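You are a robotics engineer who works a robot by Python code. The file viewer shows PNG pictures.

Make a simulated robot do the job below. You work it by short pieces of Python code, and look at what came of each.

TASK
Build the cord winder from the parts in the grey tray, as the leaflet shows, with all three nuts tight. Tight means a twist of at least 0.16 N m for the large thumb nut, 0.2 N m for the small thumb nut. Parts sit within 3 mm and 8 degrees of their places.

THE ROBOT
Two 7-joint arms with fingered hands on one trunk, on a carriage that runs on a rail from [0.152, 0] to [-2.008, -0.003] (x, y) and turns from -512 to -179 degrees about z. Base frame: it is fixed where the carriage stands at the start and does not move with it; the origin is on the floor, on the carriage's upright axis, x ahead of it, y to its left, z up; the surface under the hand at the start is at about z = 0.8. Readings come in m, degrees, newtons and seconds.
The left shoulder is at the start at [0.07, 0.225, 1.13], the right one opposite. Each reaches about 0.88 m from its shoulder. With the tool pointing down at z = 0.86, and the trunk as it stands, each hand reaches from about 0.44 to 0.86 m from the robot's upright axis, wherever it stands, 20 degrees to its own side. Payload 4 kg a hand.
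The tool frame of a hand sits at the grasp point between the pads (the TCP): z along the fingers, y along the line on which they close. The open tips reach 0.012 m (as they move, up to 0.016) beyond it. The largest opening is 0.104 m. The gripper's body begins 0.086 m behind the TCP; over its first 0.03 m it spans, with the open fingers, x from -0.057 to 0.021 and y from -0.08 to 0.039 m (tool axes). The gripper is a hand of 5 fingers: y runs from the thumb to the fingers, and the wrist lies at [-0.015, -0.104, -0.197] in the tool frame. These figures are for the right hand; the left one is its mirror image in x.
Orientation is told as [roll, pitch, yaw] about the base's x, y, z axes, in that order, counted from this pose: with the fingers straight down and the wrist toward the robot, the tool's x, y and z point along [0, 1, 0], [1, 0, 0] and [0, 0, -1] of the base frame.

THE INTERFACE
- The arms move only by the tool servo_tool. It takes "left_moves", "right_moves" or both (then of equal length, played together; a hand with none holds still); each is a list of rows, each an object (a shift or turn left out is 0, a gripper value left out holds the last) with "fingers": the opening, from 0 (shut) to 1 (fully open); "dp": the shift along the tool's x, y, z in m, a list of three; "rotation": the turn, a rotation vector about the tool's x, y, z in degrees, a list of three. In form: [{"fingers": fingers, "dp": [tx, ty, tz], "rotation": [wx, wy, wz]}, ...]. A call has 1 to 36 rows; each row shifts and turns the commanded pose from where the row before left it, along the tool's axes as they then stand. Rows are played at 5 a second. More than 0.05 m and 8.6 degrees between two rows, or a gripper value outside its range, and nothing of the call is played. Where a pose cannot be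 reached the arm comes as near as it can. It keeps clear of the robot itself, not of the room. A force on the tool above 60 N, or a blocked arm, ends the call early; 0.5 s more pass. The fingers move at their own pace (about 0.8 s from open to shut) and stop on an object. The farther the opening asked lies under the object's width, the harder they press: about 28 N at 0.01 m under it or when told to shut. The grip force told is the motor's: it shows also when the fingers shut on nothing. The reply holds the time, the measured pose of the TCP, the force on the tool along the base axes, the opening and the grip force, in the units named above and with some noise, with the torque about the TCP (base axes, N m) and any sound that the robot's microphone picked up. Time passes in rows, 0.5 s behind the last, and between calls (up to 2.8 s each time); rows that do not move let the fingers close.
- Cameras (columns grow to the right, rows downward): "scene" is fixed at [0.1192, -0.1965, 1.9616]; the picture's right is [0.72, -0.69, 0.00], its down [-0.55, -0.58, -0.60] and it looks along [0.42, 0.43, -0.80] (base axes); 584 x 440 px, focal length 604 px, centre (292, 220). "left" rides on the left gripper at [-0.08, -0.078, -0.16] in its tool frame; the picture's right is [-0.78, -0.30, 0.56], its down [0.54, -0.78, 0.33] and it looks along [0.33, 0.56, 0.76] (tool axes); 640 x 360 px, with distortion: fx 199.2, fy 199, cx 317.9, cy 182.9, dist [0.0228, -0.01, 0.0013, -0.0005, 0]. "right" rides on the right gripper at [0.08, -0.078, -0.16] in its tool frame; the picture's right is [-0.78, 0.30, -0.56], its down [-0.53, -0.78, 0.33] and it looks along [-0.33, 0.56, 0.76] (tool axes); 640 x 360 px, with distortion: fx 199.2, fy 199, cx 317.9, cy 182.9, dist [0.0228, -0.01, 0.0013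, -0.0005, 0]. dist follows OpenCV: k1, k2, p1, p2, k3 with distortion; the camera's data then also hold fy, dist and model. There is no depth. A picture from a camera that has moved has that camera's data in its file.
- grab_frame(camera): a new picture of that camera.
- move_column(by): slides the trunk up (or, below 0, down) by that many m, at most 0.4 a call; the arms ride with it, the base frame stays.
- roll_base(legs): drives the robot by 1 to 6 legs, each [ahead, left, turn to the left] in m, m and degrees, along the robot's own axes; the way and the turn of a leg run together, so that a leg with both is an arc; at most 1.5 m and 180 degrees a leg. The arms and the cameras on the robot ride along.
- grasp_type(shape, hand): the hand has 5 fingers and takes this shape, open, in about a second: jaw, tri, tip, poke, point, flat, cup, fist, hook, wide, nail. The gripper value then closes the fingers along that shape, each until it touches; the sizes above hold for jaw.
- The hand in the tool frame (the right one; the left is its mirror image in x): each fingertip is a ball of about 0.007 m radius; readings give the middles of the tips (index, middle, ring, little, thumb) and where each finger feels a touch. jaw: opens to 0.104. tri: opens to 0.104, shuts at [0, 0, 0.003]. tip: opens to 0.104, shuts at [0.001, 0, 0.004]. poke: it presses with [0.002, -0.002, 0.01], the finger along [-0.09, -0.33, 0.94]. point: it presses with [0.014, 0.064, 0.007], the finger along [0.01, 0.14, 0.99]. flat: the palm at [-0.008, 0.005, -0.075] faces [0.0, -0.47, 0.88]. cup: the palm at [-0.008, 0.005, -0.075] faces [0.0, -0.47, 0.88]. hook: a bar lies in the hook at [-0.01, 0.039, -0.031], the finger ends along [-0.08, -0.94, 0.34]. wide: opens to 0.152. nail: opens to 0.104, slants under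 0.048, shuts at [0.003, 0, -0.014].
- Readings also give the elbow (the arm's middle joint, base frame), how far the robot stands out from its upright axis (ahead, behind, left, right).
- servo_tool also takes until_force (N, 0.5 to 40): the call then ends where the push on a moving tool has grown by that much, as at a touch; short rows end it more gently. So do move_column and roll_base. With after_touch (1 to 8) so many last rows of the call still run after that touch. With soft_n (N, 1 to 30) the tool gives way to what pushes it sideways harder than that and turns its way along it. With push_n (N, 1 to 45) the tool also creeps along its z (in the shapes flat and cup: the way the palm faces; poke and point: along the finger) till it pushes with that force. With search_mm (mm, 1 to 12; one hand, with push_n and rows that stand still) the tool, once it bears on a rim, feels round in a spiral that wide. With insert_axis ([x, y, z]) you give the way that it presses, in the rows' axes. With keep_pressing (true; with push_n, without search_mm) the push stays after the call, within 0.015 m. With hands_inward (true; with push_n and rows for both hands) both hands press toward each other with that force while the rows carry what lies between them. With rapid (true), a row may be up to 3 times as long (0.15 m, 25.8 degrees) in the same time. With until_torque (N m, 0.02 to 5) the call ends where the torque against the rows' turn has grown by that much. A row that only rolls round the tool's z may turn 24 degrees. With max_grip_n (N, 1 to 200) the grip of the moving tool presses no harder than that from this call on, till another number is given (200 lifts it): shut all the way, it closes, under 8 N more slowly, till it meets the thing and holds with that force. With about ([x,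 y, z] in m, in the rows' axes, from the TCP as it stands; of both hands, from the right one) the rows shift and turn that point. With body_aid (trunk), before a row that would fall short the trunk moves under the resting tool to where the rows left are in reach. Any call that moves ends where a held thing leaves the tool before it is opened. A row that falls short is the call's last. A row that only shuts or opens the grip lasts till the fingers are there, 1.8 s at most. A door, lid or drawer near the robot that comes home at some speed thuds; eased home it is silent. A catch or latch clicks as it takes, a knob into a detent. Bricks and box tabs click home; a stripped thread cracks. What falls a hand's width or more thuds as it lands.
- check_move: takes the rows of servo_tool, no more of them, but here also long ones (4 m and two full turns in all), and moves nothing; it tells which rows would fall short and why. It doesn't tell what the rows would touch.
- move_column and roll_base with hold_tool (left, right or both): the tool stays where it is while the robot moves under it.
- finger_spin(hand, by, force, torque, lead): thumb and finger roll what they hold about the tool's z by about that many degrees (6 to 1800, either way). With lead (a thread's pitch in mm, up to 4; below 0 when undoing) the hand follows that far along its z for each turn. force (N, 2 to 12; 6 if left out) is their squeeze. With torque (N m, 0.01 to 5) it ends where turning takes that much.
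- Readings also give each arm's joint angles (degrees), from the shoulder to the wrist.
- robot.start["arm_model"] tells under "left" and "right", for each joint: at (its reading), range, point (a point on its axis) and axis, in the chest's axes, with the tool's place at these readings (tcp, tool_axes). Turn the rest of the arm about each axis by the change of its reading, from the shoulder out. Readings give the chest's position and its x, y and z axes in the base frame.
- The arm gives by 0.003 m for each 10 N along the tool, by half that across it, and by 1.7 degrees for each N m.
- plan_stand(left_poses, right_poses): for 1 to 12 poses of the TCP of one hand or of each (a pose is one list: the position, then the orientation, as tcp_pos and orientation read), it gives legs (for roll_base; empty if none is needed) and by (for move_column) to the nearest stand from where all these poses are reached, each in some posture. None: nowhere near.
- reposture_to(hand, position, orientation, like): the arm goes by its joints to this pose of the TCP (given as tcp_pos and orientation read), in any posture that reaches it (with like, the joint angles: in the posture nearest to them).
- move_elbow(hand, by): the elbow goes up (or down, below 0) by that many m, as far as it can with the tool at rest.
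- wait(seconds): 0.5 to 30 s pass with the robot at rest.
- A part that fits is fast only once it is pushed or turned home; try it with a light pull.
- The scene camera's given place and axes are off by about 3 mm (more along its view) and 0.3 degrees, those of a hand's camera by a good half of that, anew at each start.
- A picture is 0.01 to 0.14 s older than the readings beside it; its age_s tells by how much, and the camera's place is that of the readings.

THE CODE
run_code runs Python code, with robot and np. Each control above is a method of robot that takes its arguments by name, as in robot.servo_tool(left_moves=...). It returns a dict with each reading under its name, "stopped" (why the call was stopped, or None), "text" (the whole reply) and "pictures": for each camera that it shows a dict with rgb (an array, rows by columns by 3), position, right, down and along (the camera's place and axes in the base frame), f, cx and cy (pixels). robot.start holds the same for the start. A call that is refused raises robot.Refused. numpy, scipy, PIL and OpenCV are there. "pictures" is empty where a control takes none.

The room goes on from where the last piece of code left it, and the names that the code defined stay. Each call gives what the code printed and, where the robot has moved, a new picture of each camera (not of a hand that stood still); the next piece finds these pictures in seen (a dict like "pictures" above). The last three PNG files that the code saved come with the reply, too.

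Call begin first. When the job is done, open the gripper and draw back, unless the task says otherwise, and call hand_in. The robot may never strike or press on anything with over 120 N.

Request:
begin()

```text
The code runs in /workdir/runs/start0.
time_s: 0.0
left_tcp_pos: [0.353, 0.5364, 1.0699]
left_orientation: [0.1, 0.0, 0.0]
left_ft_force: [-0.5, 0.2, 0.6]
left_ft_torque: [0.0, 0.02, 0.02]
left_finger_gap: 0.1036
left_finger_force: 0.1
left_shape: jaw
left_fingertips: [[-0.0062, 0.0576, 0.0028], [0.0108, 0.059, 0.0039], [0.0283, 0.0604, 0.0002], [0.0436, 0.0574, -0.0194], [-0.0003, -0.0582, 0.0022]]
left_joint angles: [-22.8, 68.6, 69.7, 113.2, 83.4, -101.5, 3.0]
left_elbow: [0.0344, 0.5496, 1.0287]
right_tcp_pos: [0.6242, 0.0345, 1.1329]
right_orientation: [0.0, 0.1, 0.1]
right_ft_force: [0.0, -0.8, -1.2]
right_ft_torque: [-0.02, 0.01, 0.0]
right_finger_gap: 0.1034
right_finger_force: 0.0
right_shape: jaw
right_fingertips: [[0.0055, 0.0577, 0.0025], [-0.0106, 0.0583, 0.0035], [-0.0279, 0.0592, -0.0001], [-0.0432, 0.0567, -0.019], [0.0001, -0.0585, 0.0028]]
right_joint angles: [109.6, 9.3, -83.3, 74.6, -107.5, 89.0, -115.6]
right_elbow: [0.3899, -0.2591, 1.2474]
trunk travel left (down, up): [-0.625, 0.315]
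robot x, y, heading: [-0.0025, -0.0005, -0.1]
stands out: [0.7, 2.228, 0.613, 0.329]
chest position: [-0.0004, -0.0012, 1.1299]
chest axes: [[1.0, 0.0, 0.0], [0.0, 1.0, 0.0], [0.0, 0.0, 1.0]]
at 0 s; pictures: scene, right, left
```

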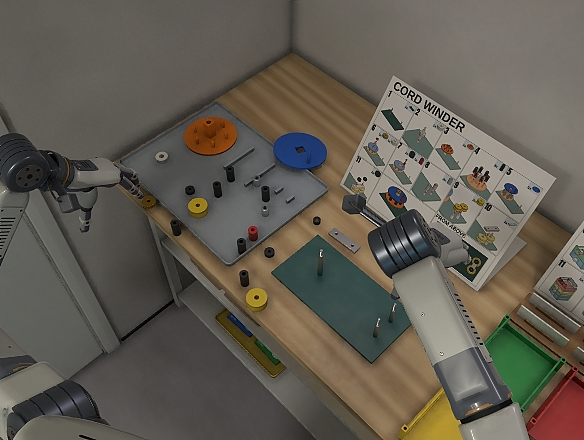

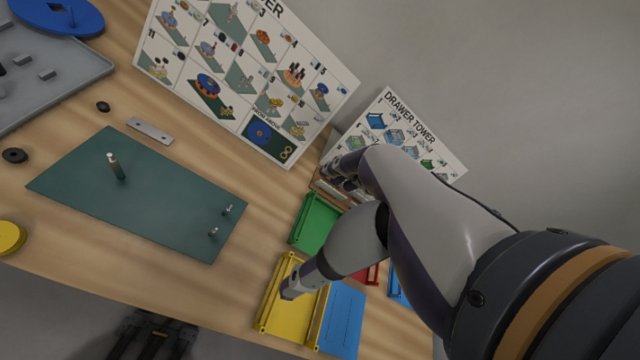

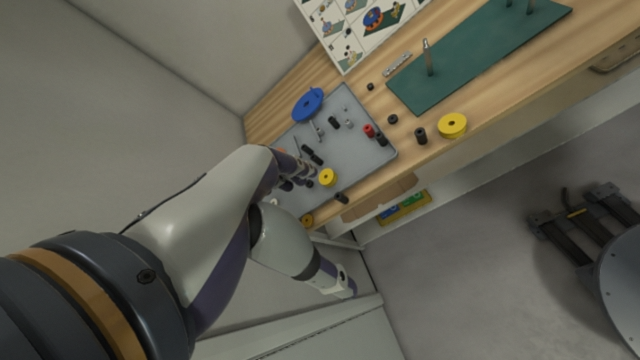

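```python
import numpy as np, cv2, json
from PIL import Image
print(robot.start.keys())
for k,v in robot.start['pictures'].items():
    print(k,{a:(b if a!='rgb' else b.shape) for a,b in v.items()})
print(json.dumps(robot.start['arm_model'],default=lambda x: np.array(x).tolist()))
def save(img,name,crop=None,s=1):
    if isinstance(img,dict): img=img['rgb']
    img=np.asarray(img)
    if crop is not None:
        x0,y0,x1,y1=crop; img=img[y0:y1,x0:x1]
    im=Image.fromarray(img.astype(np.uint8))
    if s!=1: im=im.resize((int(im.width*s),int(im.height*s)),Image.LANCZOS)
    im.save(name)
P=robot.start['pictures']
save(P['scene'],'a.png',(110,90,420,380),4)
save(P['scene'],'b.png',(330,60,584,310),4)
```

```text
dict_keys(['stopped', 'text', 'time_s', 'left_tcp_pos', 'left_orientation', 'left_ft_force', 'left_ft_torque', 'left_finger_gap', 'left_finger_force', 'left_shape', 'left_fingertips', 'left_joint angles', 'left_elbow', 'right_tcp_pos', 'right_orientation', 'right_ft_force', 'right_ft_torque', 'right_finger_gap', 'right_finger_force', 'right_shape', 'right_fingertips', 'right_joint angles', 'right_elbow', 'trunk travel left (down, up)', 'robot x, y, heading', 'stands out', 'chest position', 'chest axes', 'pictures', 'arm_model'])
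scene {'position': array([ 0.1192, -0.1965,  1.9616]), 'right': array([ 0.7218, -0.6921,  0.    ]), 'down': array([-0.553 , -0.5768, -0.6012]), 'along': array([ 0.4161,  0.434 , -0.7991]), 'f': 604.4, 'cx': 292.0, 'cy': 220.0, 'age_s': 0.034, 'rgb': (440, 584, 3)}
right {'position': array([0.5461, 0.1154, 1.2925]), 'right': array([ 0.2963, -0.7761,  0.5568]), 'down': array([-0.7763, -0.5352, -0.3329]), 'along': array([ 0.5563, -0.3336, -0.7611]), 'f': 199.2, 'cx': 317.9, 'cy': 182.9, 'fy': 199.0, 'dist': array([ 0.0228, -0.01  ,  0.0013, -0.0005,  0.    ]), 'model': 'radial', 'age_s': 0.021, 'rgb': (360, 640, 3)}
left {'position': array([0.2766, 0.4566, 1.23  ]), 'right': array([-0.2965, -0.775 , -0.5581]), 'down': array([-0.7769,  0.5356, -0.3309]), 'along': array([ 0.5554,  0.3355, -0.7609]), 'f': 199.2, 'cx': 317.9, 'cy': 182.9, 'fy': 199.0, 'dist': array([ 0.0228, -0.01  ,  0.0013, -0.0005,  0.    ]), 'model': 'radial', 'age_s': 0.02, 'rgb': (360, 640, 3)}
{"left": {"at": [-22.81, 68.58, 69.7, 113.23, 83.35, -101.54, 3.04], "range": [[-66.0, 170.0], [-23.0, 147.0], [-147.0, 147.0], [2.0, 144.0], [-164.0, 164.0], [-115.0, 115.0], [-172.0, 172.0]], "point": [[0.07, 0.155, 0.0], [0.07, 0.225, 0.0], [0.0555, 0.32, -0.0343], [0.035, 0.5484, -0.101], [0.1053, 0.5628, -0.0253], [0.249, 0.5514, 0.1377], [0.2822, 0.5514, 0.0937]], "axis": [[0.0, -1.0, 0.0], [0.9218, 0.0, -0.3877], [0.1416, -0.9309, 0.3366], [0.7393, -0.1267, -0.6614], [-0.6608, 0.0525, -0.7487], [-0.0431, -0.9986, -0.0319], [-0.6019, 0.0005, 0.7986]], "slides": [false, false, false, false, false, false, false], "tcp": [0.3535, 0.5363, -0.0596], "tool_axes": [[0.0008, 1.0, 0.0], [1.0, -0.0008, 0.0001], [0.0001, 0.0, -1.0]]}, "right": {"at": [109.56, 9.27, -83.31, 74.57, -107.52, 88.99, -115.56], "range": [[-66.0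, 170.0], [-23.0, 147.0], [-147.0, 147.0], [2.0, 144.0], [-164.0, 164.0], [-115.0, 115.0], [-172.0, 172.0]], "point": [[0.07, -0.155, 0.0], [0.07, -0.225, 0.0], [0.1648, -0.2414, 0.0337], [0.3884, -0.2602, 0.1156], [0.4421, -0.1761, 0.1463], [0.5194, 0.0202, 0.1997], [0.5524, 0.0202, 0.1557]], "axis": [[0.0, -1.0, 0.0], [0.3349, 0.0, -0.9423], [0.93, -0.1611, 0.3305], [-0.3503, -0.1151, 0.9296], [0.3551, 0.902, 0.2455], [-0.7211, 0.4314, -0.5421], [0.6011, 0.0003, -0.7992]], "slides": [false, false, false, false, false, false, false], "tcp": [0.6236, 0.0352, 0.0024], "tool_axes": [[-0.0002, 1.0, 0.0002], [1.0, 0.0002, -0.0009], [-0.0009, 0.0002, -1.0]]}}
at 0 s; pictures: a.png, b.png
```

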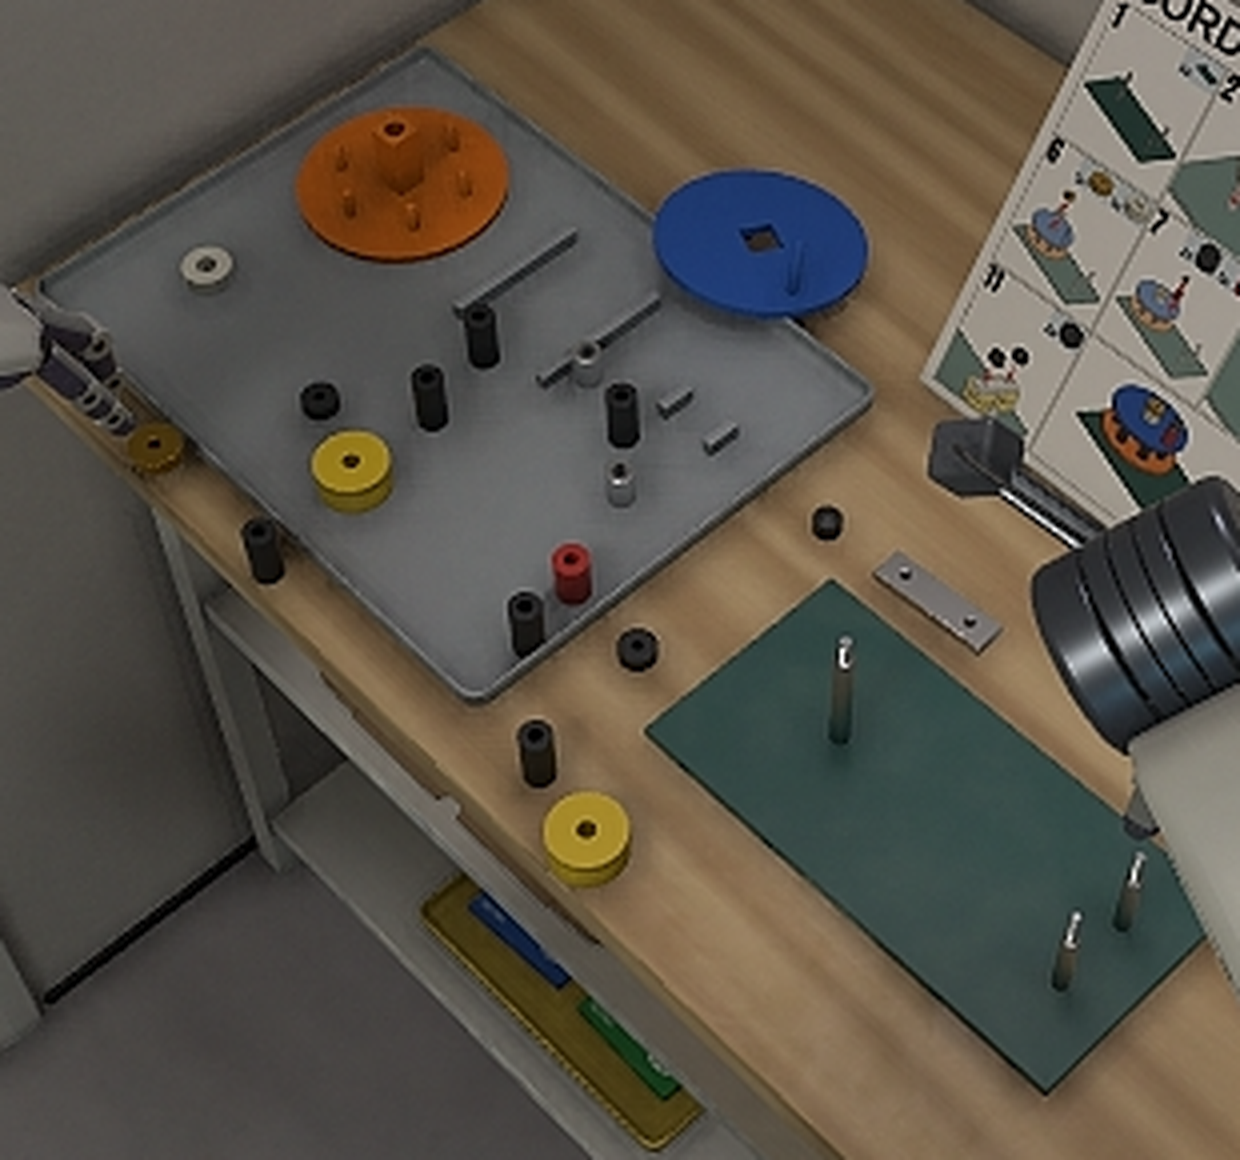

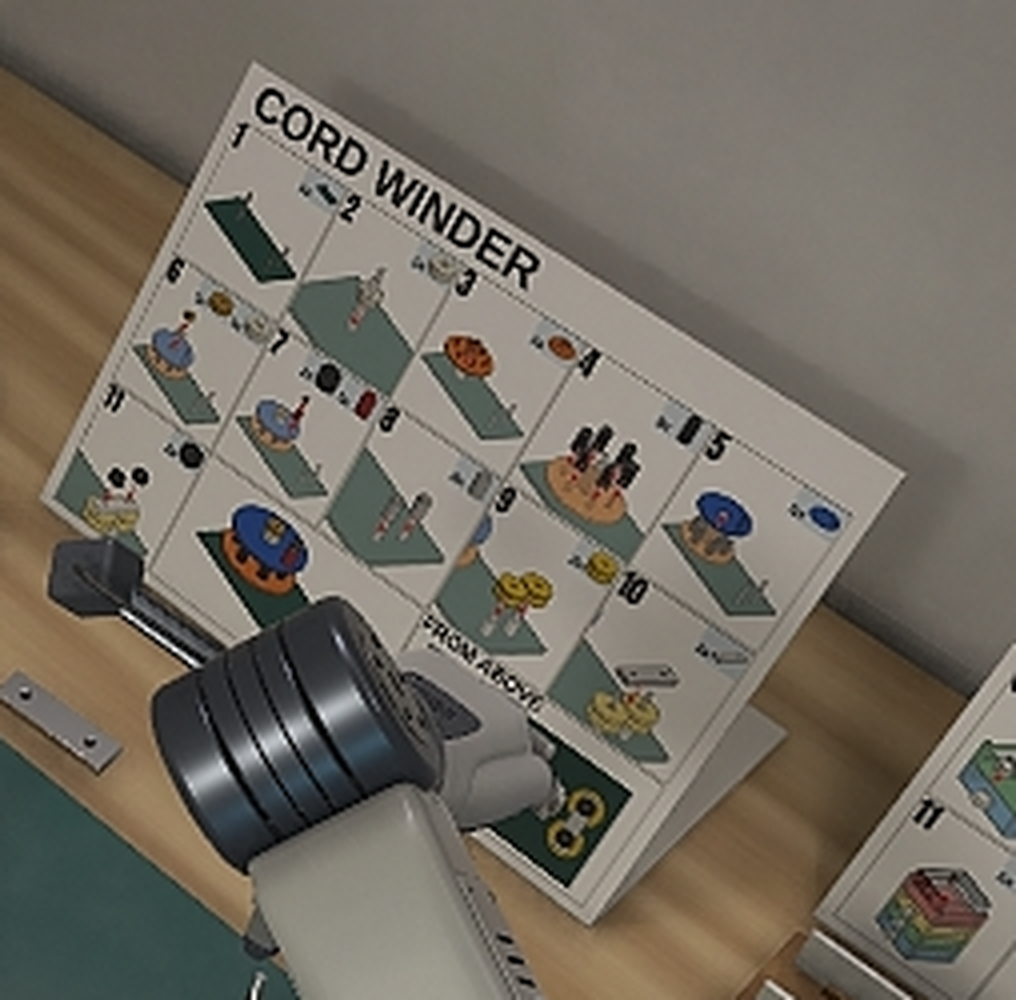

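```python
from scipy.spatial.transform import Rotation as Rot
np.set_printoptions(precision=4,suppress=True,linewidth=160)
R0=np.array([[0,1,0],[1,0,0],[0,0,-1.]])
def o2R(o): return Rot.from_euler('xyz',o,degrees=True).as_matrix()@R0
def R2o(R): return Rot.from_matrix(R@R0.T).as_euler('xyz',degrees=True)
def K(c): return np.array([[c['f'],0,c['cx']],[0,c.get('fy',c['f']),c['cy']],[0,0,1.]])
def D(c): return np.array(c.get('dist',np.zeros(5)),float)
def CR(c):
    M=np.stack([c['right'],c['down'],c['along']],1); U,S,V=np.linalg.svd(M); return U@V
def proj(c,X):
    X=np.atleast_2d(np.array(X,float)); Y=(X-c['position'])@CR(c)
    uv,_=cv2.projectPoints(Y.reshape(-1,1,3),np.zeros(3),np.zeros(3),K(c),D(c)); return uv.reshape(-1,2)
def ray(c,u,v):
    n=cv2.undistortPointsIter(np.array([[[u,v]]],float),K(c),D(c),None,None,(3,50,1e-9)).ravel()
    d=CR(c)@np.array([n[0],n[1],1.]); return d/np.linalg.norm(d)
def hit(c,u,v,z):
    d=ray(c,u,v); t=(z-c['position'][2])/d[2]; return c['position']+t*d
def tri(obs):
    A=np.zeros((3,3));b=np.zeros(3)
    for c,u,v in obs:
        d=ray(c,u,v);M=np.eye(3)-np.outer(d,d);w=1/c['f']**-2*1e-4;A+=M;b+=M@c['position']
    X=np.linalg.solve(A,b)
    return X,[ (proj(c,X)[0]-[u,v]).round(1).tolist() for c,u,v in obs]
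S0=P['scene']
def sc(x,y,z=0.8): return hit(S0,110+(x+.5)/4-.5,90+(y+.5)/4-.5,z)
for n,(x,y) in dict(plateA=(646,733),plateB=(832,580),plateC=(1045,1092),post=(840,738),p1=(1062,985),p2=(1124,926),trayA=(478,700),trayB=(872,398),trayC=(425,50),trayD=(35,290),leafL=(922,380)).items(): print(n,sc(x,y))
print('leaf R',hit(S0,330+592/4,60+922/4,0.8))
print(tri([(S0,110+646/4,90+733/4),(P['right'],25,187),(P['left'],417,115)]))
print(tri([(S0,110+832/4,90+580/4),(P['right'],108,125),(P['left'],385,83)]))
print(tri([(S0,330+252/4,60+62/4),(P['right'],160,0)]))
print(tri([(S0,330+905/4,60+473/4),(P['right'],360,82)]))
print(tri([(S0,330+592/4,60+922/4),(P['right'],288,170)]))
print(tri([(S0,330+40/4,60+497/4),(P['right'],132,64),(P['left'],342,75)]))
```

```text
plateA [0.5867 0.3592 0.8   ]
plateB [0.7378 0.3613 0.8   ]
plateC [0.588  0.0597 0.8   ]
post [0.6634 0.2811 0.8   ]
p1 [0.6392 0.0934 0.8   ]
p2 [0.689  0.0934 0.8   ]
trayA [0.5326 0.4417 0.8   ]
trayB [0.8553 0.4424 0.8   ]
trayC [0.8569 0.883  0.8   ]
trayD [0.5292 0.8813 0.8   ]
leafL [0.8885 0.431  0.8   ]
leaf R [0.8859 0.0089 0.8   ]
(array([0.5798, 0.3529, 0.8143]), [[-0.9, -0.2], [2.0, 0.3], [-0.1, -0.3]])
(array([0.7286, 0.3547, 0.8133]), [[-1.0, 0.2], [1.6, 0.7], [-0.6, -0.3]])
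(array([1.9794, 1.1225, 0.093 ]), [[-9.5, 2.7], [7.6, -0.0]])
(array([1.0315, 0.0065, 1.064 ]), [[-0.0, -0.1], [-0.0, 0.1]])
(array([0.8798, 0.0075, 0.8066]), [[-0.4, 0.5], [0.3, -0.4]])
(array([0.8789, 0.4259, 0.813 ]), [[-0.7, 0.1], [0.9, -0.3], [0.2, 0.0]])
at 0 s; pictures: none, as the robot has not moved
```

```python
st=dict(robot.start); cmd={}; LOG=[]
def upd(r):
    global st
    st.update({k:v for k,v in r.items() if k!='pictures'}); LOG.append({k:v for k,v in r.items() if k!='pictures'}); return r
def meas(h): return np.array(st[h+'_tcp_pos'],float),o2R(st[h+'_orientation'])
for h in('left','right'): cmd[h]=meas(h)
def mkrows(p0,Ra,p1,Rb,fingers=None,step=0.03,ang=7.0,n=None):
    rv=Rot.from_matrix(Ra.T@Rb).as_rotvec(degrees=True); d=np.array(p1,float)-p0
    if n is None: n=int(max(1,np.ceil(np.linalg.norm(d)/step-1e-6),np.ceil(np.linalg.norm(rv)/ang-1e-6)))
    rows=[];R=Ra.copy()
    for i in range(n):
        row={'dp':(R.T@d/n).tolist(),'rotation':(rv/n).tolist()}
        if fingers is not None: row['fingers']=float(fingers)
        rows.append(row); R=R@Rot.from_rotvec(rv/n,degrees=True).as_matrix()
    return rows
def asR(o,h): return cmd[h][1] if o is None else (np.array(o) if np.array(o).shape==(3,3) else o2R(o))
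def show(h,r=None):
    r=r or st
    print(h,'t',r.get('time_s'),'p',r[h+'_tcp_pos'],'o',r[h+'_orientation'],'F',r[h+'_ft_force'],'T',r[h+'_ft_torque'],'gap',r[h+'_finger_gap'],'gf',r[h+'_finger_force'],'stop',r.get('stopped'))
def servo(h,rows,**kw): return upd(robot.servo_tool(**{h+'_moves':rows},**kw))
def go(h,p,o=None,fingers=None,step=0.03,ang=7.0,hold=0,quiet=False,**kw):
    R=asR(o,h); p=np.array(p,float)
    rows=mkrows(*cmd[h],p,R,fingers,step,ang)+[{}]*hold
    for i in range(0,len(rows),36):
        r=servo(h,rows[i:i+36],**kw)
        if r['stopped']: break
    cmd[h]=meas(h) if r['stopped'] else (p,R)
    if not quiet or r['stopped']: show(h,r)
    return r
def chk(h,p,o=None):
    r=robot.check_move(**{h+'_moves':mkrows(*cmd[h],np.array(p,float),asR(o,h),step=0.04,ang=8)}); return r['text']
def snap(c): return robot.grab_frame(camera=c)['pictures'][c]
print(chk('right',[0.72,0.08,1.02],[0,0,0]))
print(chk('right',[0.78,0.08,1.0],[0,0,0]))
print(chk('right',[0.8,0.08,1.0],[0,-10,20]))
r=go('right',[0.70,0.06,1.04],[0,0,0])
print(r['text']); print(r.keys(), r['pictures'].keys())
```

```text
every row is in reach
right fingertips at the last pose, as now bent (base frame): [[0.778, 0.087, 1.017], [0.779, 0.07, 1.016], [0.779, 0.053, 1.02], [0.777, 0.038, 1.039], [0.661, 0.081, 1.017]]
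right hand would fall short: row 6 (row 6: the arm is stretched; short by 0.022 m and 0.0 degrees; no clear posture reaches the last pose from here; it does with the tool turned by [21.0, -21.0, 0.0] degrees about the base axes; with body_aid the robot looks for a place from which the rows are in reach)
right fingertips at the last pose, as now bent (base frame): [[0.838, 0.086, 0.997], [0.839, 0.069, 0.996], [0.839, 0.052, 1.0], [0.837, 0.037, 1.019], [0.721, 0.081, 0.998]]
every row is in reach
right fingertips at the last pose, as now bent (base frame): [[0.852, 0.106, 1.007], [0.859, 0.09, 1.006], [0.864, 0.074, 1.01], [0.864, 0.058, 1.028], [0.745, 0.061, 0.987]]
right t 1.5 p [0.7028, 0.0605, 1.0392] o [0.0, 0.2, 0.1] F [0.6, -0.6, -0.2] T [0.0, 0.0, 0.02] gap 0.1036 gf 0.1 stop None
time_s: 1.5
left_tcp_pos: [0.3533, 0.5364, 1.0698]
left_orientation: [0.1, 0.0, 0.0]
left_ft_force: [0.3, -0.6, -1.1]
left_ft_torque: [0.0, -0.01, 0.04]
left_finger_gap: 0.1036
left_finger_force: 0.1
left_shape: jaw
left_fingertips: [[-0.0062, 0.0576, 0.0028], [0.0108, 0.059, 0.0039], [0.0283, 0.0604, 0.0002], [0.0436, 0.0574, -0.0194], [-0.0003, -0.0582, 0.0022]]
left_joint angles: [-22.8, 68.6, 69.7, 113.2, 83.3, -101.5, 3.0]
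left_elbow: [0.0344, 0.5496, 1.0287]
right_tcp_pos: [0.7028, 0.0605, 1.0392]
right_orientation: [0.0, 0.2, 0.1]
right_ft_force: [0.6, -0.6, -0.2]
right_ft_torque: [0.0, 0.0, 0.02]
right_finger_gap: 0.1036
right_finger_force: 0.1
right_shape: jaw
right_fingertips: [[0.0055, 0.0577, 0.0025], [-0.0106, 0.0583, 0.0035], [-0.0279, 0.0592, -0.0001], [-0.0432, 0.0567, -0.019], [0.0001, -0.0585, 0.0028]]
right_joint angles: [100.7, 0.3, -88.5, 55.7, -112.7, 76.7, -122.3]
right_elbow: [0.4038, -0.2103, 1.1945]
right joints allow a turn about the tool's z of: [40.0, -40.0]
trunk travel left (down, up): [-0.625, 0.315]
robot x, y, heading: [-0.0025, -0.0005, -0.1]
stands out: [0.778, 2.228, 0.613, 0.281]
chest position: [-0.0002, -0.0011, 1.1299]
chest axes: [[1.0, 0.0, -0.0002], [0.0, 1.0, -0.0001], [0.0002, 0.0001, 1.0]]
dict_keys(['stopped', 'text', 'time_s', 'left_tcp_pos', 'left_orientation', 'left_ft_force', 'left_ft_torque', 'left_finger_gap', 'left_finger_force', 'left_shape', 'left_fingertips', 'left_joint angles', 'left_elbow', 'right_tcp_pos', 'right_orientation', 'right_ft_force', 'right_ft_torque', 'right_finger_gap', 'right_finger_force', 'right_shape', 'right_fingertips', 'right_joint angles', 'right_elbow', "right joints allow a turn about the tool's z of", 'trunk travel left (down, up)', 'robot x, y, heading', 'stands out', 'chest position', 'chest axes', 'pictures']) dict_keys([])
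at 2 s; pictures: scene, right
```

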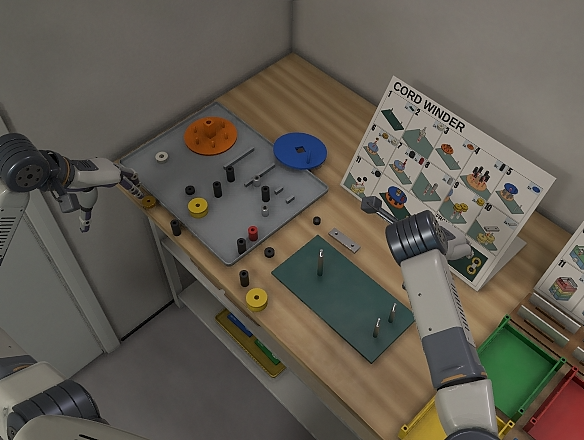

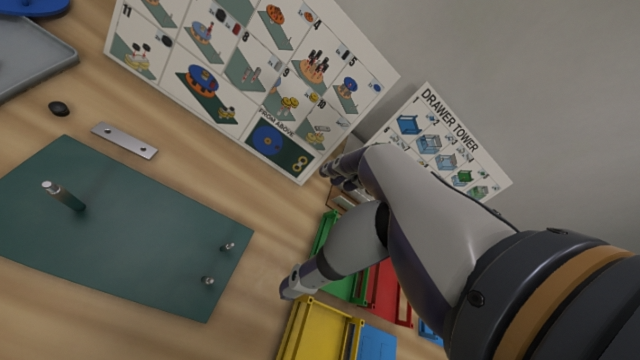

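```python
AM=robot.start['arm_model']
def chest():
    return np.array(st['chest position'],float),np.array(st['chest axes'],float).T
def fk(h,q,ch=None,full=False):
    m=AM[h]; R=np.eye(3); t=np.zeros(3); pts=[]
    for a,p,q0,qi in zip(m['axis'],m['point'],m['at'],q):
        a=np.array(a);a=a/np.linalg.norm(a);p=np.array(p)
        pts.append(R@p+t)
        Ri=Rot.from_rotvec(a*np.radians(qi-q0)).as_matrix()
        t=t+R@(p-Ri@p); R=R@Ri
    cp,cR=ch or chest()
    P_=cR@(R@np.array(m['tcp'])+t)+cp; RR=cR@R@np.array(m['tool_axes']).T
    if full: return P_,RR,np.array(pts)@cR.T+cp
    return P_,RR
for h in('left','right'):
    p_,R_,pts=fk(h,st[h+'_joint angles'],full=True); print(p_,R2o(R_),st[h+'_tcp_pos']); print(pts)
r=upd(robot.wait(seconds=0.5)); show('right')
r=upd(robot.roll_base(legs=[[0.14,0,0]])); print(r['text'])
for h in('left','right'): cmd[h]=meas(h)
```

```text
[0.3535 0.5355 1.0704] [ 0.046  -0.043  -0.0296] [0.3533, 0.5364, 1.0698]
[[0.0698 0.1539 1.1299]
 [0.0698 0.2239 1.1299]
 [0.0553 0.3189 1.0956]
 [0.0348 0.5473 1.0289]
 [0.1051 0.5618 1.1046]
 [0.2489 0.5504 1.2676]
 [0.2821 0.5505 1.2236]]
[0.7011 0.0589 1.0392] [-0.045   0.2125  0.0143] [0.7028, 0.0605, 1.0392]
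[[ 0.0698 -0.1561  1.1299]
 [ 0.0698 -0.2261  1.1299]
 [ 0.17   -0.2266  1.1488]
 [ 0.4039 -0.2079  1.1935]
 [ 0.4769 -0.135   1.2093]
 [ 0.5974  0.0441  1.2368]
 [ 0.6303  0.0441  1.1927]]
right t 2.0 p [0.7025, 0.0605, 1.0397] o [0.0, 0.1, 0.1] F [-0.4, 0.4, 0.4] T [0.0, 0.01, 0.01] gap 0.1036 gf 0.0 stop None
time_s: 4.0
left_tcp_pos: [0.4933, 0.5362, 1.0711]
left_orientation: [0.1, -0.1, -0.1]
left_ft_force: [0.2, 0.4, -0.4]
left_ft_torque: [0.01, -0.02, -0.01]
left_finger_gap: 0.1036
left_finger_force: 0.0
left_shape: jaw
left_fingertips: [[-0.0062, 0.0576, 0.0028], [0.0108, 0.059, 0.0039], [0.0283, 0.0604, 0.0002], [0.0436, 0.0574, -0.0194], [-0.0003, -0.0582, 0.0022]]
left_joint angles: [-22.8, 68.6, 69.7, 113.2, 83.4, -101.5, 3.0]
left_elbow: [0.1741, 0.5488, 1.0298]
right_tcp_pos: [0.8397, 0.0594, 1.0407]
right_orientation: [0.0, 0.0, 0.1]
right_ft_force: [-0.2, -0.7, 0.3]
right_ft_torque: [-0.03, 0.01, -0.02]
right_finger_gap: 0.1036
right_finger_force: 0.0
right_shape: jaw
right_fingertips: [[0.0055, 0.0577, 0.0025], [-0.0106, 0.0583, 0.0035], [-0.0279, 0.0592, -0.0001], [-0.0432, 0.0567, -0.019], [0.0001, -0.0585, 0.0028]]
right_joint angles: [100.7, 0.5, -88.5, 56.2, -112.8, 76.7, -122.0]
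right_elbow: [0.543, -0.2086, 1.1936]
trunk travel left (down, up): [-0.625, 0.315]
robot x, y, heading: [0.1406, -0.0003, 0.2]
stands out: [0.776, 2.368, 0.613, 0.281]
chest position: [0.139, -0.0005, 1.1302]
chest axes: [[1.0, -0.0001, 0.0009], [0.0001, 1.0, 0.0], [-0.0009, 0.0, 1.0]]
at 4 s; pictures: scene, right, left
```

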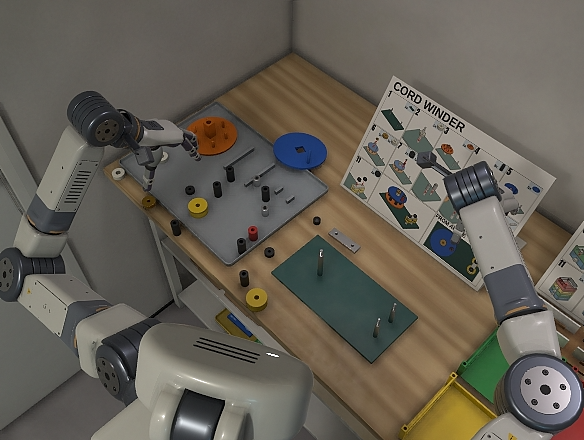

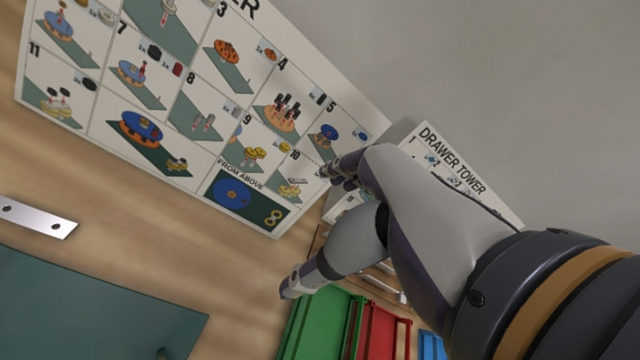

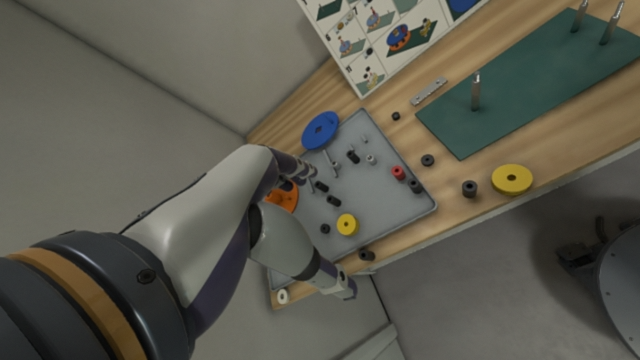

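```python
IM={}
IM['leafR1']=snap('right')
print(chk('right',[0.66,-0.2,1.08],[0,0,0]))
r=go('right',[0.66,-0.2,1.08],[0,0,0])
print(st['right_joint angles'],st['right_elbow'])
print(chk('left',[0.70,0.36,1.03],[0,0,20]))
r=go('left',[0.70,0.36,1.03],[0,0,20],fingers=0.3)
print(st['left_joint angles'],st['left_elbow'])
```

```text
every row is in reach
right fingertips at the last pose, as now bent (base frame): [[0.719, -0.193, 1.076], [0.72, -0.21, 1.075], [0.72, -0.227, 1.079], [0.718, -0.242, 1.098], [0.602, -0.199, 1.077]]
right t 6.6 p [0.6586, -0.2004, 1.0801] o [0.1, 0.0, 0.2] F [-0.9, -0.1, -0.2] T [0.01, 0.01, -0.02] gap 0.1036 gf 0.0 stop None
[106.7, 54.6, -82.5, 118.1, -104.6, 87.3, -117.0] [0.4151, -0.4917, 1.1944]
every row is in reach
left fingertips at the last pose, as now bent (base frame): [[0.757, 0.374, 1.026], [0.752, 0.391, 1.025], [0.747, 0.407, 1.029], [0.74, 0.42, 1.048], [0.645, 0.34, 1.027]]
left t 9.1 p [0.7014, 0.36, 1.0303] o [-0.3, 0.1, 20.2] F [-0.5, -0.1, -1.0] T [-0.02, 0.02, -0.01] gap 0.0309 gf 0.1 stop None
[-42.8, 117.2, 48.1, 108.9, 76.1, -67.6, 66.1] [0.3378, 0.5204, 1.2452]
at 9 s; pictures: scene, right, left
```

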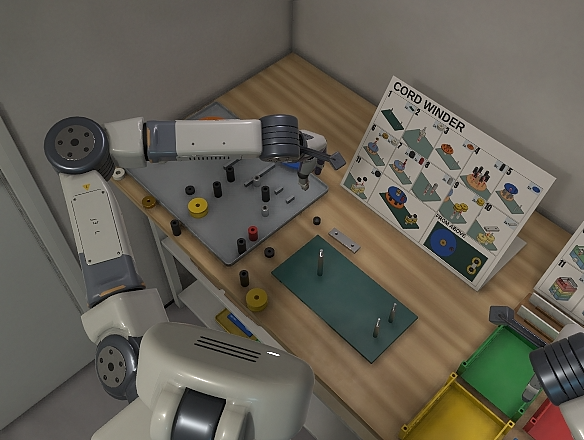

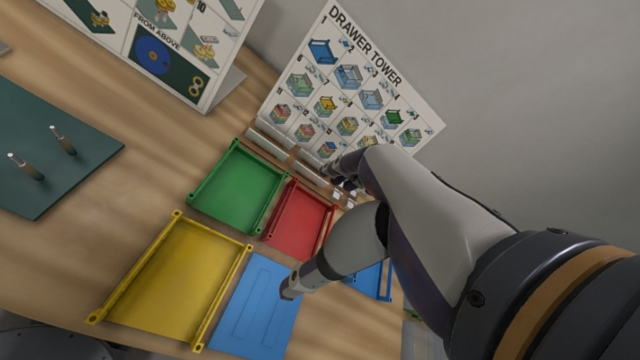

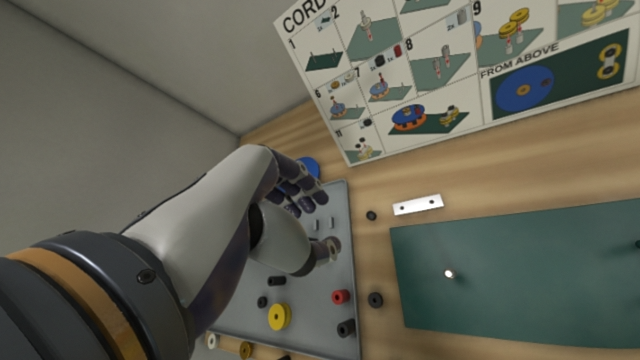

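```python
LB=np.array([0.8795,0.427,0.809]); LR=np.array([0.8795,0.0072,0.809]); LT=np.array([1.0315,0.0065,1.064])
lu=(LR-LB)/np.linalg.norm(LR-LB); lv=(LT-LR); LH=np.linalg.norm(lv); lv/=LH; ln=np.cross(lu,lv); print(ln,LH)
def handpts(h,p,R,ymax=0.05):
    s=1 if h=='right' else -1
    pts=[[s*x,y,z] for x in(-0.058,0.024) for y in(-0.06,ymax) for z in(-0.06,0.011)]+[[s*0.08,-0.078,-0.16],[-s*0.015,-0.104,-0.197]]
    return np.array(pts)@R.T+p
def rect(c,u0=0,u1=0.42,v0=0,v1=0.297,res=0.0003):
    U,V=np.meshgrid(np.arange(u0,u1,res),np.arange(v1,v0,-res))
    X=LB+U[...,None]*lu+V[...,None]*lv
    uv=proj(c,X.reshape(-1,3)).reshape(*U.shape,2).astype(np.float32)
    Y=(X-c['position'])@CR(c); bad=(Y[...,2]<0.02)|(np.hypot(Y[...,0],Y[...,1])/np.maximum(Y[...,2],1e-3)>1.9)
    uv[bad]=-10
    return cv2.remap(c['rgb'],uv[...,0],uv[...,1],cv2.INTER_LANCZOS4)
for p_,o_ in [([0.92,0.38,1.0],[0,-12,28]),([0.92,0.22,1.0],[0,-12,28]),([0.87,0.38,0.92],[0,-12,28]),([0.87,0.2,0.92],[0,-12,28])]:
    print(((handpts('left',np.array(p_),o2R(o_))-LB)@ln).round(3)); print(chk('left',p_,o_))
```

```text
[-0.859  0.     0.512] 0.2968661146038733
[0.164 0.117 0.094 0.047 0.131 0.084 0.061 0.014 0.186 0.265]
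every row is in reach
left fingertips at the last pose, as now bent (base frame): [[0.944, 0.386, 1.0], [0.935, 0.401, 1.0], [0.928, 0.415, 1.004], [0.92, 0.429, 1.016], [0.9, 0.37, 0.991]]
[0.164 0.117 0.094 0.047 0.131 0.084 0.061 0.014 0.186 0.265]
left hand would fall short: row 6, 7 (row 6: joint 1, 2 at its end (1 is at the shoulder); short by 0.029 m and 2.0 degrees; another posture of the arm reaches the last pose; with body_aid the robot looks for a place from which the rows are in reach)
left fingertips at the last pose, as now bent (base frame): [[0.944, 0.226, 1.0], [0.935, 0.241, 1.0], [0.928, 0.255, 1.004], [0.92, 0.269, 1.016], [0.9, 0.21, 0.991]]
[0.166 0.119 0.096 0.049 0.133 0.086 0.063 0.016 0.188 0.267]
every row is in reach
left fingertips at the last pose, as now bent (base frame): [[0.894, 0.386, 0.92], [0.885, 0.4, 0.92], [0.877, 0.415, 0.924], [0.869, 0.428, 0.936], [0.85, 0.369, 0.911]]
[0.166 0.119 0.096 0.049 0.133 0.086 0.063 0.016 0.188 0.267]
left hand would fall short: row 6, 7 (row 6: joint 1, 2 at its end (1 is at the shoulder); short by 0.026 m and 1.0 degrees; another posture of the arm reaches the last pose; with body_aid the robot looks for a place from which the rows are in reach)
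left fingertips at the last pose, as now bent (base frame): [[0.894, 0.206, 0.92], [0.885, 0.22, 0.92], [0.878, 0.235, 0.924], [0.87, 0.248, 0.936], [0.85, 0.189, 0.912]]
at 9 s; pictures: scene
```

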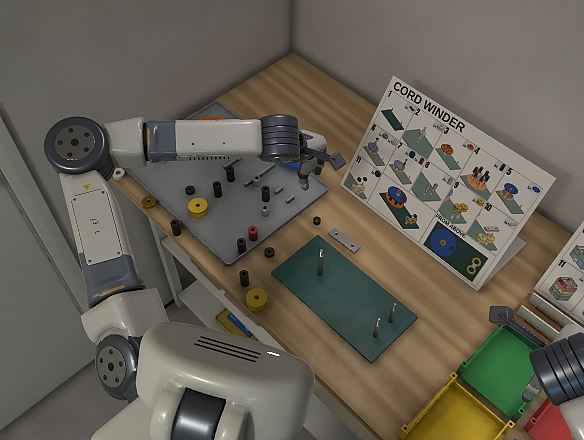

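```python
r=go('left',[0.91,0.38,1.0],[0,-12,28],fingers=0.1,hold=2); IM['l1']=snap('left')
r=go('left',[0.86,0.38,0.92],[0,-12,28],hold=2); IM['l2']=snap('left')
save(rect(IM['l1'],res=0.00035),'a.png'); save(rect(IM['l2'],res=0.00035),'b.png'); save(rect(IM['leafR1'],res=0.00035),'c.png')
print(st['left_joint angles'],st['left_elbow'])
```

```text
left t 11.3 p [0.9102, 0.3793, 0.9996] o [-0.2, -11.8, 27.9] F [0.1, -0.2, 0.2] T [0.01, 0.0, -0.01] gap 0.0096 gf 0.1 stop None
left t 12.5 p [0.8609, 0.3795, 0.9194] o [-0.1, -11.7, 27.9] F [0.0, -0.7, 0.0] T [-0.02, 0.02, 0.0] gap 0.0096 gf 0.0 stop None
code6:11: RuntimeWarning: overflow encountered in cast
  uv=proj(c,X.reshape(-1,3)).reshape(*U.shape,2).astype(np.float32)
[-66.1, 138.4, 43.1, 81.2, 58.0, -47.1, 88.5] [0.4573, 0.4399, 1.2222]
at 13 s; pictures: scene, left, a.png, b.png, c.png
```

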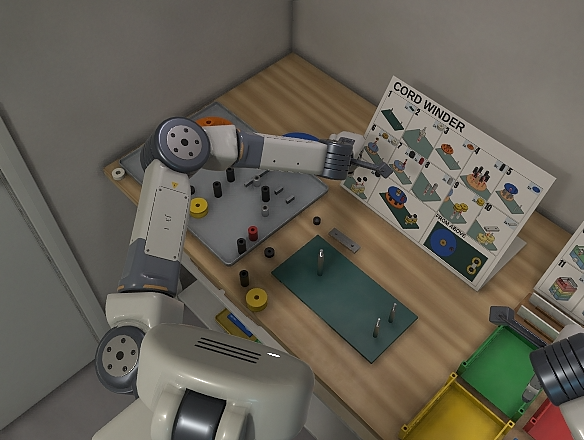

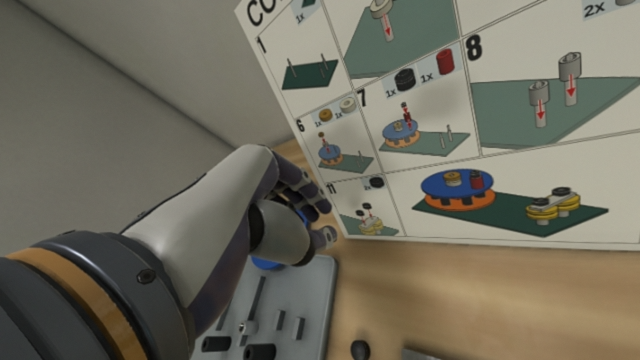

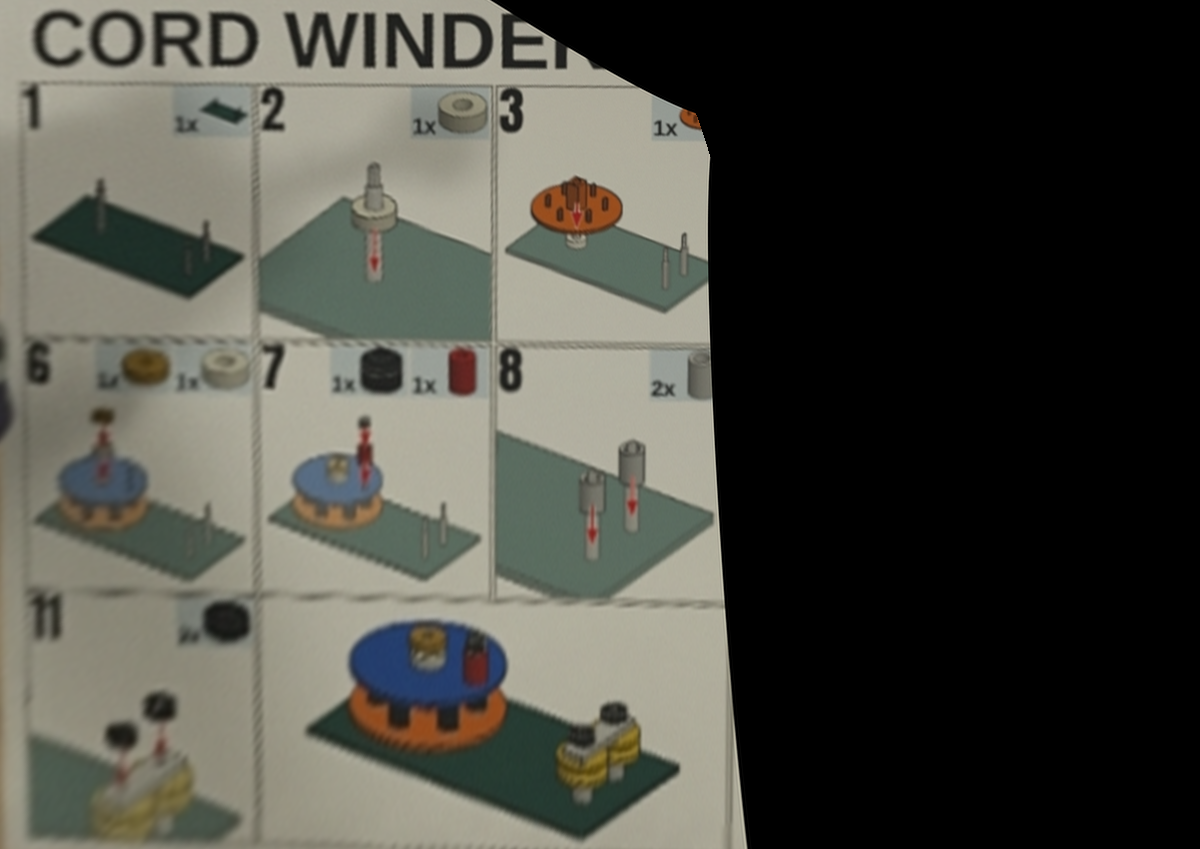

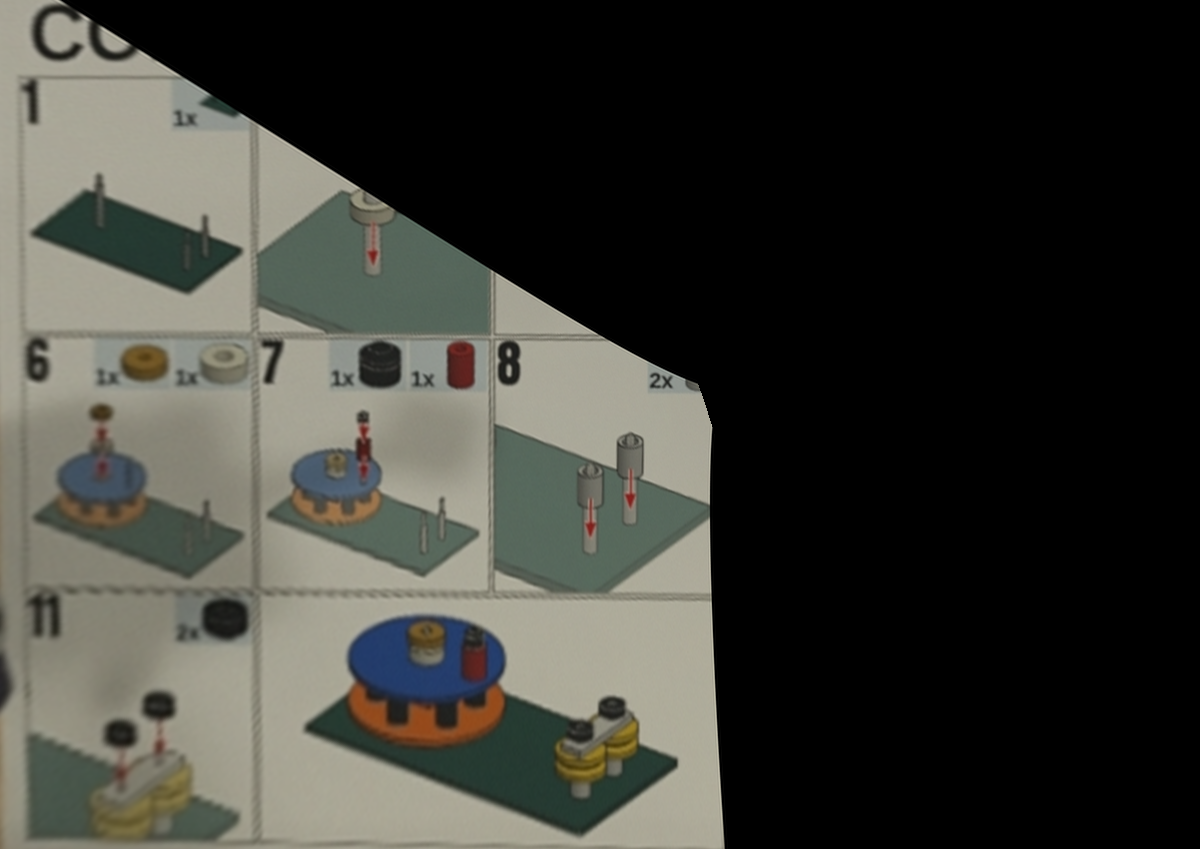

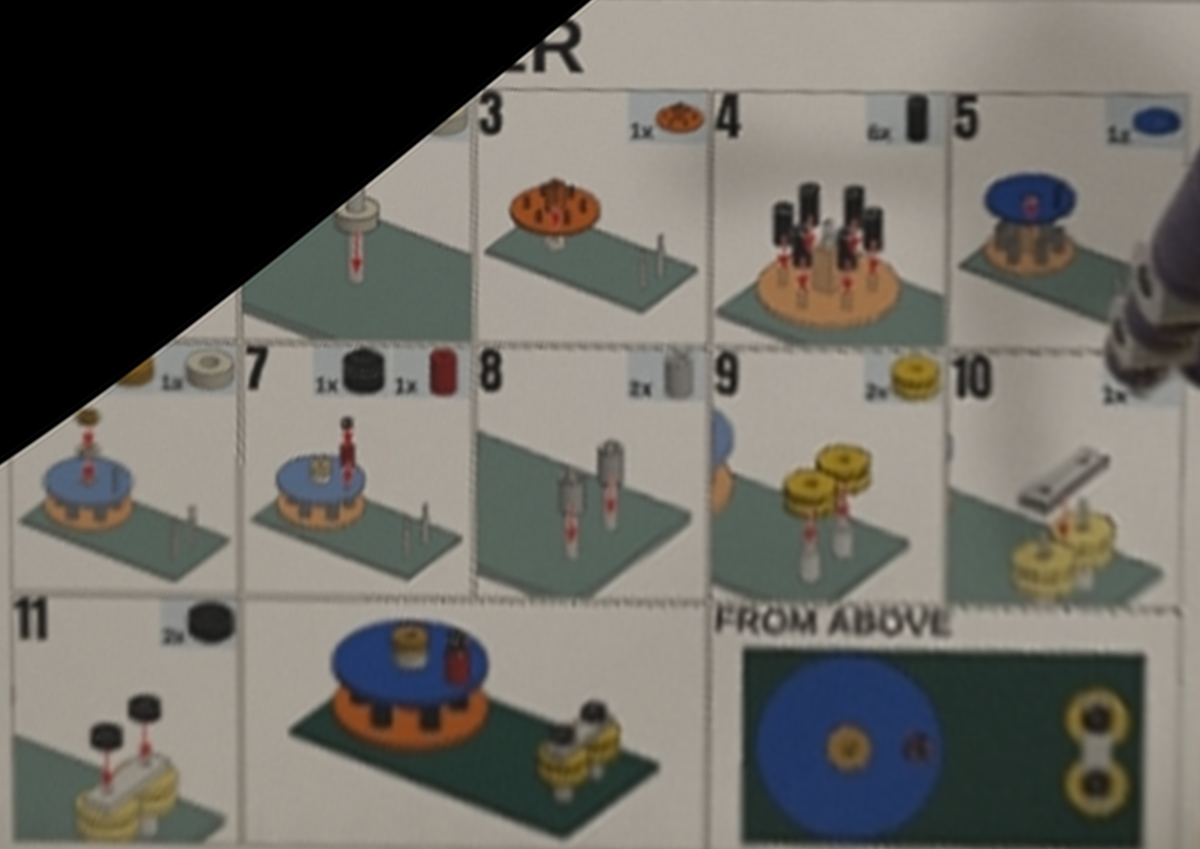

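```python
r=go('left',[0.78,0.40,1.0],[0,0,10]); r=go('left',[0.66,0.45,1.05],[0,0,0])
print(st['left_joint angles'],st['left_elbow'])
from scipy.optimize import least_squares
def rod(a,t):
    Kx=np.array([[0,-a[2],a[1]],[a[2],0,-a[0]],[-a[1],a[0],0]]); return np.eye(3)+np.sin(t)*Kx+(1-np.cos(t))*Kx@Kx
AX={h:[np.array(a)/np.linalg.norm(a) for a in AM[h]['axis']] for h in AM}
def fk(h,q,ch=None,full=False):
    m=AM[h]; R=np.eye(3); t=np.zeros(3); pts=[]
    for a,p,q0,qi in zip(AX[h],m['point'],m['at'],q):
        p=np.array(p); pts.append(R@p+t); Ri=rod(a,np.radians(qi-q0)); t=t+R@(p-Ri@p); R=R@Ri
    cp,cR=ch or chest()
    P_=cR@(R@np.array(m['tcp'])+t)+cp; RR=cR@R@np.array(m['tool_axes']).T
    if full: return P_,RR,np.array(pts)@cR.T+cp
    return P_,RR
def ik(h,p,R,q0,ch=None,w=2e-5):
    lo,hi=np.array(AM[h]['range']).T
    def f(q):
        a,b=fk(h,q,ch); return np.r_[(a-p),0.2*cv2.Rodrigues(b@R.T)[0].ravel(),w*(q-q0)]
    s=least_squares(f,np.clip(q0,lo+1,hi-1),bounds=(lo,hi),max_nfev=60); return s.x,np.linalg.norm(s.fun[:6])
def postures(h,p,o,n=25,ch=None):
    lo,hi=np.array(AM[h]['range']).T; out=[]; rg=np.random.default_rng(0)
    for i in range(n):
        q,e=ik(h,np.array(p),o2R(o),rg.uniform(lo,hi),ch,w=1e-7)
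        if e<1e-3: out.append((np.minimum(q-lo,hi-q).min(),q,fk(h,q,ch,True)[2][3]))
    out.sort(key=lambda x:-x[0]); return out
for m_,q_,e_ in postures('left',[0.66,0.28,0.88],[0,0,0],40): print(round(m_),q_.round(0),e_.round(2))
```

```text
left t 13.8 p [0.7799, 0.3995, 0.9994] o [-0.4, 0.0, 9.8] F [-0.2, -0.5, 0.2] T [-0.01, 0.01, 0.02] gap 0.0096 gf 0.0 stop None
left t 15.8 p [0.6603, 0.4504, 1.0486] o [0.0, -0.1, -0.1] F [0.1, 0.0, 0.1] T [-0.03, -0.03, -0.01] gap 0.0096 gf 0.0 stop None
[-28.4, 99.4, 42.1, 104.2, 88.0, -66.1, 22.3] [0.2574, 0.5536, 1.1823]
22 [ 25.  44. -16. 122.  37. -93.  32.] [0.33 0.46 0.91]
22 [ 27.  47. -19. 122.  39. -91.  35.] [0.33 0.47 0.93]
22 [ 29.  51. -24. 122.  41. -88.  39.] [0.33 0.49 0.95]
22 [ 38.  60. -38. 122.  45. -80.  47.] [0.34 0.51 1.  ]
22 [ 54.  66. -57. 122.  49. -73.  54.] [0.34 0.53 1.05]
22 [ 103.   68. -114.  122.   53.  -58.   67.] [0.35 0.53 1.15]
22 [  47.   64.  -48.  122. -133.   76. -129.] [0.34 0.52 1.03]
22 [  48.   65.  -50.  122. -132.   76. -129.] [0.34 0.53 1.03]
22 [  27.   48.  -20.  122. -141.   90. -144.] [0.33 0.47 0.93]
22 [  75.   69.  -82.  122. -129.   66. -120.] [0.34 0.54 1.09]
17 [ 23.  36.  -9. 122.  32. -98.  25.] [0.34 0.42 0.88]
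11 [ -55.  120.   38.  122. -127.   48. -103.] [0.37 0.51 1.22]
9 [ 122.   62. -138.  122.   53.  -50.   75.] [0.36 0.52 1.2 ]
8 [  22.   16.    4.  122.   17. -107.    5.] [0.35 0.32 0.83]
6 [-40. 141.  12. 122.  45. -29. 103.] [0.4  0.44 1.32]
5 [ 125.   60. -142.  122. -127.   48. -103.] [0.37 0.51 1.22]
0 [-66. 115.  52. 122.  53. -53.  71.] [0.36 0.53 1.18]
0 [-39. 147.   7. 122.  38. -25. 114.] [0.41 0.41 1.34]
at 16 s; pictures: scene, left
```

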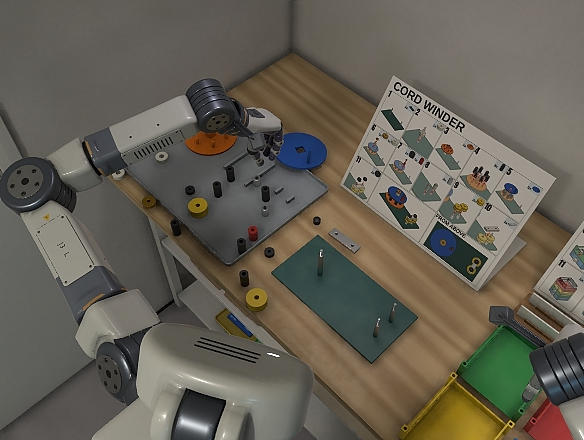

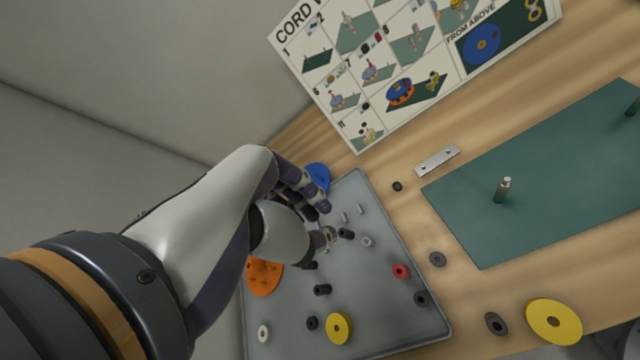

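```python
q,e=ik('left',np.array([0.66,0.45,1.08]),o2R([0,0,0]),np.array([70,68,-70,110,70,-75,40.]));print(q,e)
q0=np.array(st['left_joint angles'])
for s in np.linspace(0,1,6):
    a,b,pts=fk('left',q0+(q-q0)*s,full=True); print(a,pts[3],pts[5])
r=upd(robot.reposture_to(hand='left',position=[0.66,0.45,1.08],orientation=[0,0,0],like=q.tolist())); show('left'); print(st['left_joint angles'],st['left_elbow'])
cmd['left']=(np.array([0.66,0.45,1.08]),o2R([0,0,0]))
for p_,o_ in [([0.90,0.04,1.0],[0,-20,-5]),([0.88,0.03,0.97],[0,-22,-10])]:
    print(((handpts('right',np.array(p_),o2R(o_))-LB)@ln).round(3)); print(chk('right',p_,o_))
```

```text
[ 84.2414  80.1591 -56.9263 102.0908  81.4626 -82.4133  20.4597] 5.123493122623054e-06
[0.6611 0.4503 1.0472] [0.2562 0.5584 1.1807] [0.5564 0.4655 1.2444]
[0.6416 0.4858 1.0523] [0.233  0.5628 1.1656] [0.535  0.4946 1.2489]
[0.6321 0.4983 1.0493] [0.2264 0.5649 1.1435] [0.5253 0.5101 1.2456]
[0.6354 0.4909 1.0481] [0.237  0.5646 1.1248] [0.5293 0.509  1.2443]
[0.6472 0.4713 1.057 ] [0.2598 0.562  1.1187] [0.5423 0.4925 1.2535]
[0.66 0.45 1.08] [0.2858 0.5572 1.1305] [0.5555 0.465  1.2773]
left t 20.4 p [0.6604, 0.452, 1.0819] o [-0.2, 0.1, 0.1] F [-0.3, -0.7, 0.4] T [0.0, 0.09, -0.01] gap 0.0096 gf 0.1 stop None
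[73.9, 79.8, -46.7, 102.7, 80.0, -82.8, 20.4] [0.2866, 0.5576, 1.1304]
[0.169 0.114 0.1   0.045 0.163 0.108 0.093 0.038 0.247 0.299]
every row is in reach
right fingertips at the last pose, as now bent (base frame): [[0.957, 0.041, 1.016], [0.956, 0.024, 1.016], [0.954, 0.007, 1.019], [0.944, -0.007, 1.037], [0.846, 0.045, 0.977]]
[0.174 0.117 0.109 0.052 0.161 0.105 0.096 0.04  0.243 0.302]
every row is in reach
right fingertips at the last pose, as now bent (base frame): [[0.936, 0.026, 0.988], [0.934, 0.009, 0.988], [0.93, -0.007, 0.992], [0.918, -0.02, 1.008], [0.828, 0.039, 0.946]]
at 20 s; pictures: scene, left
```

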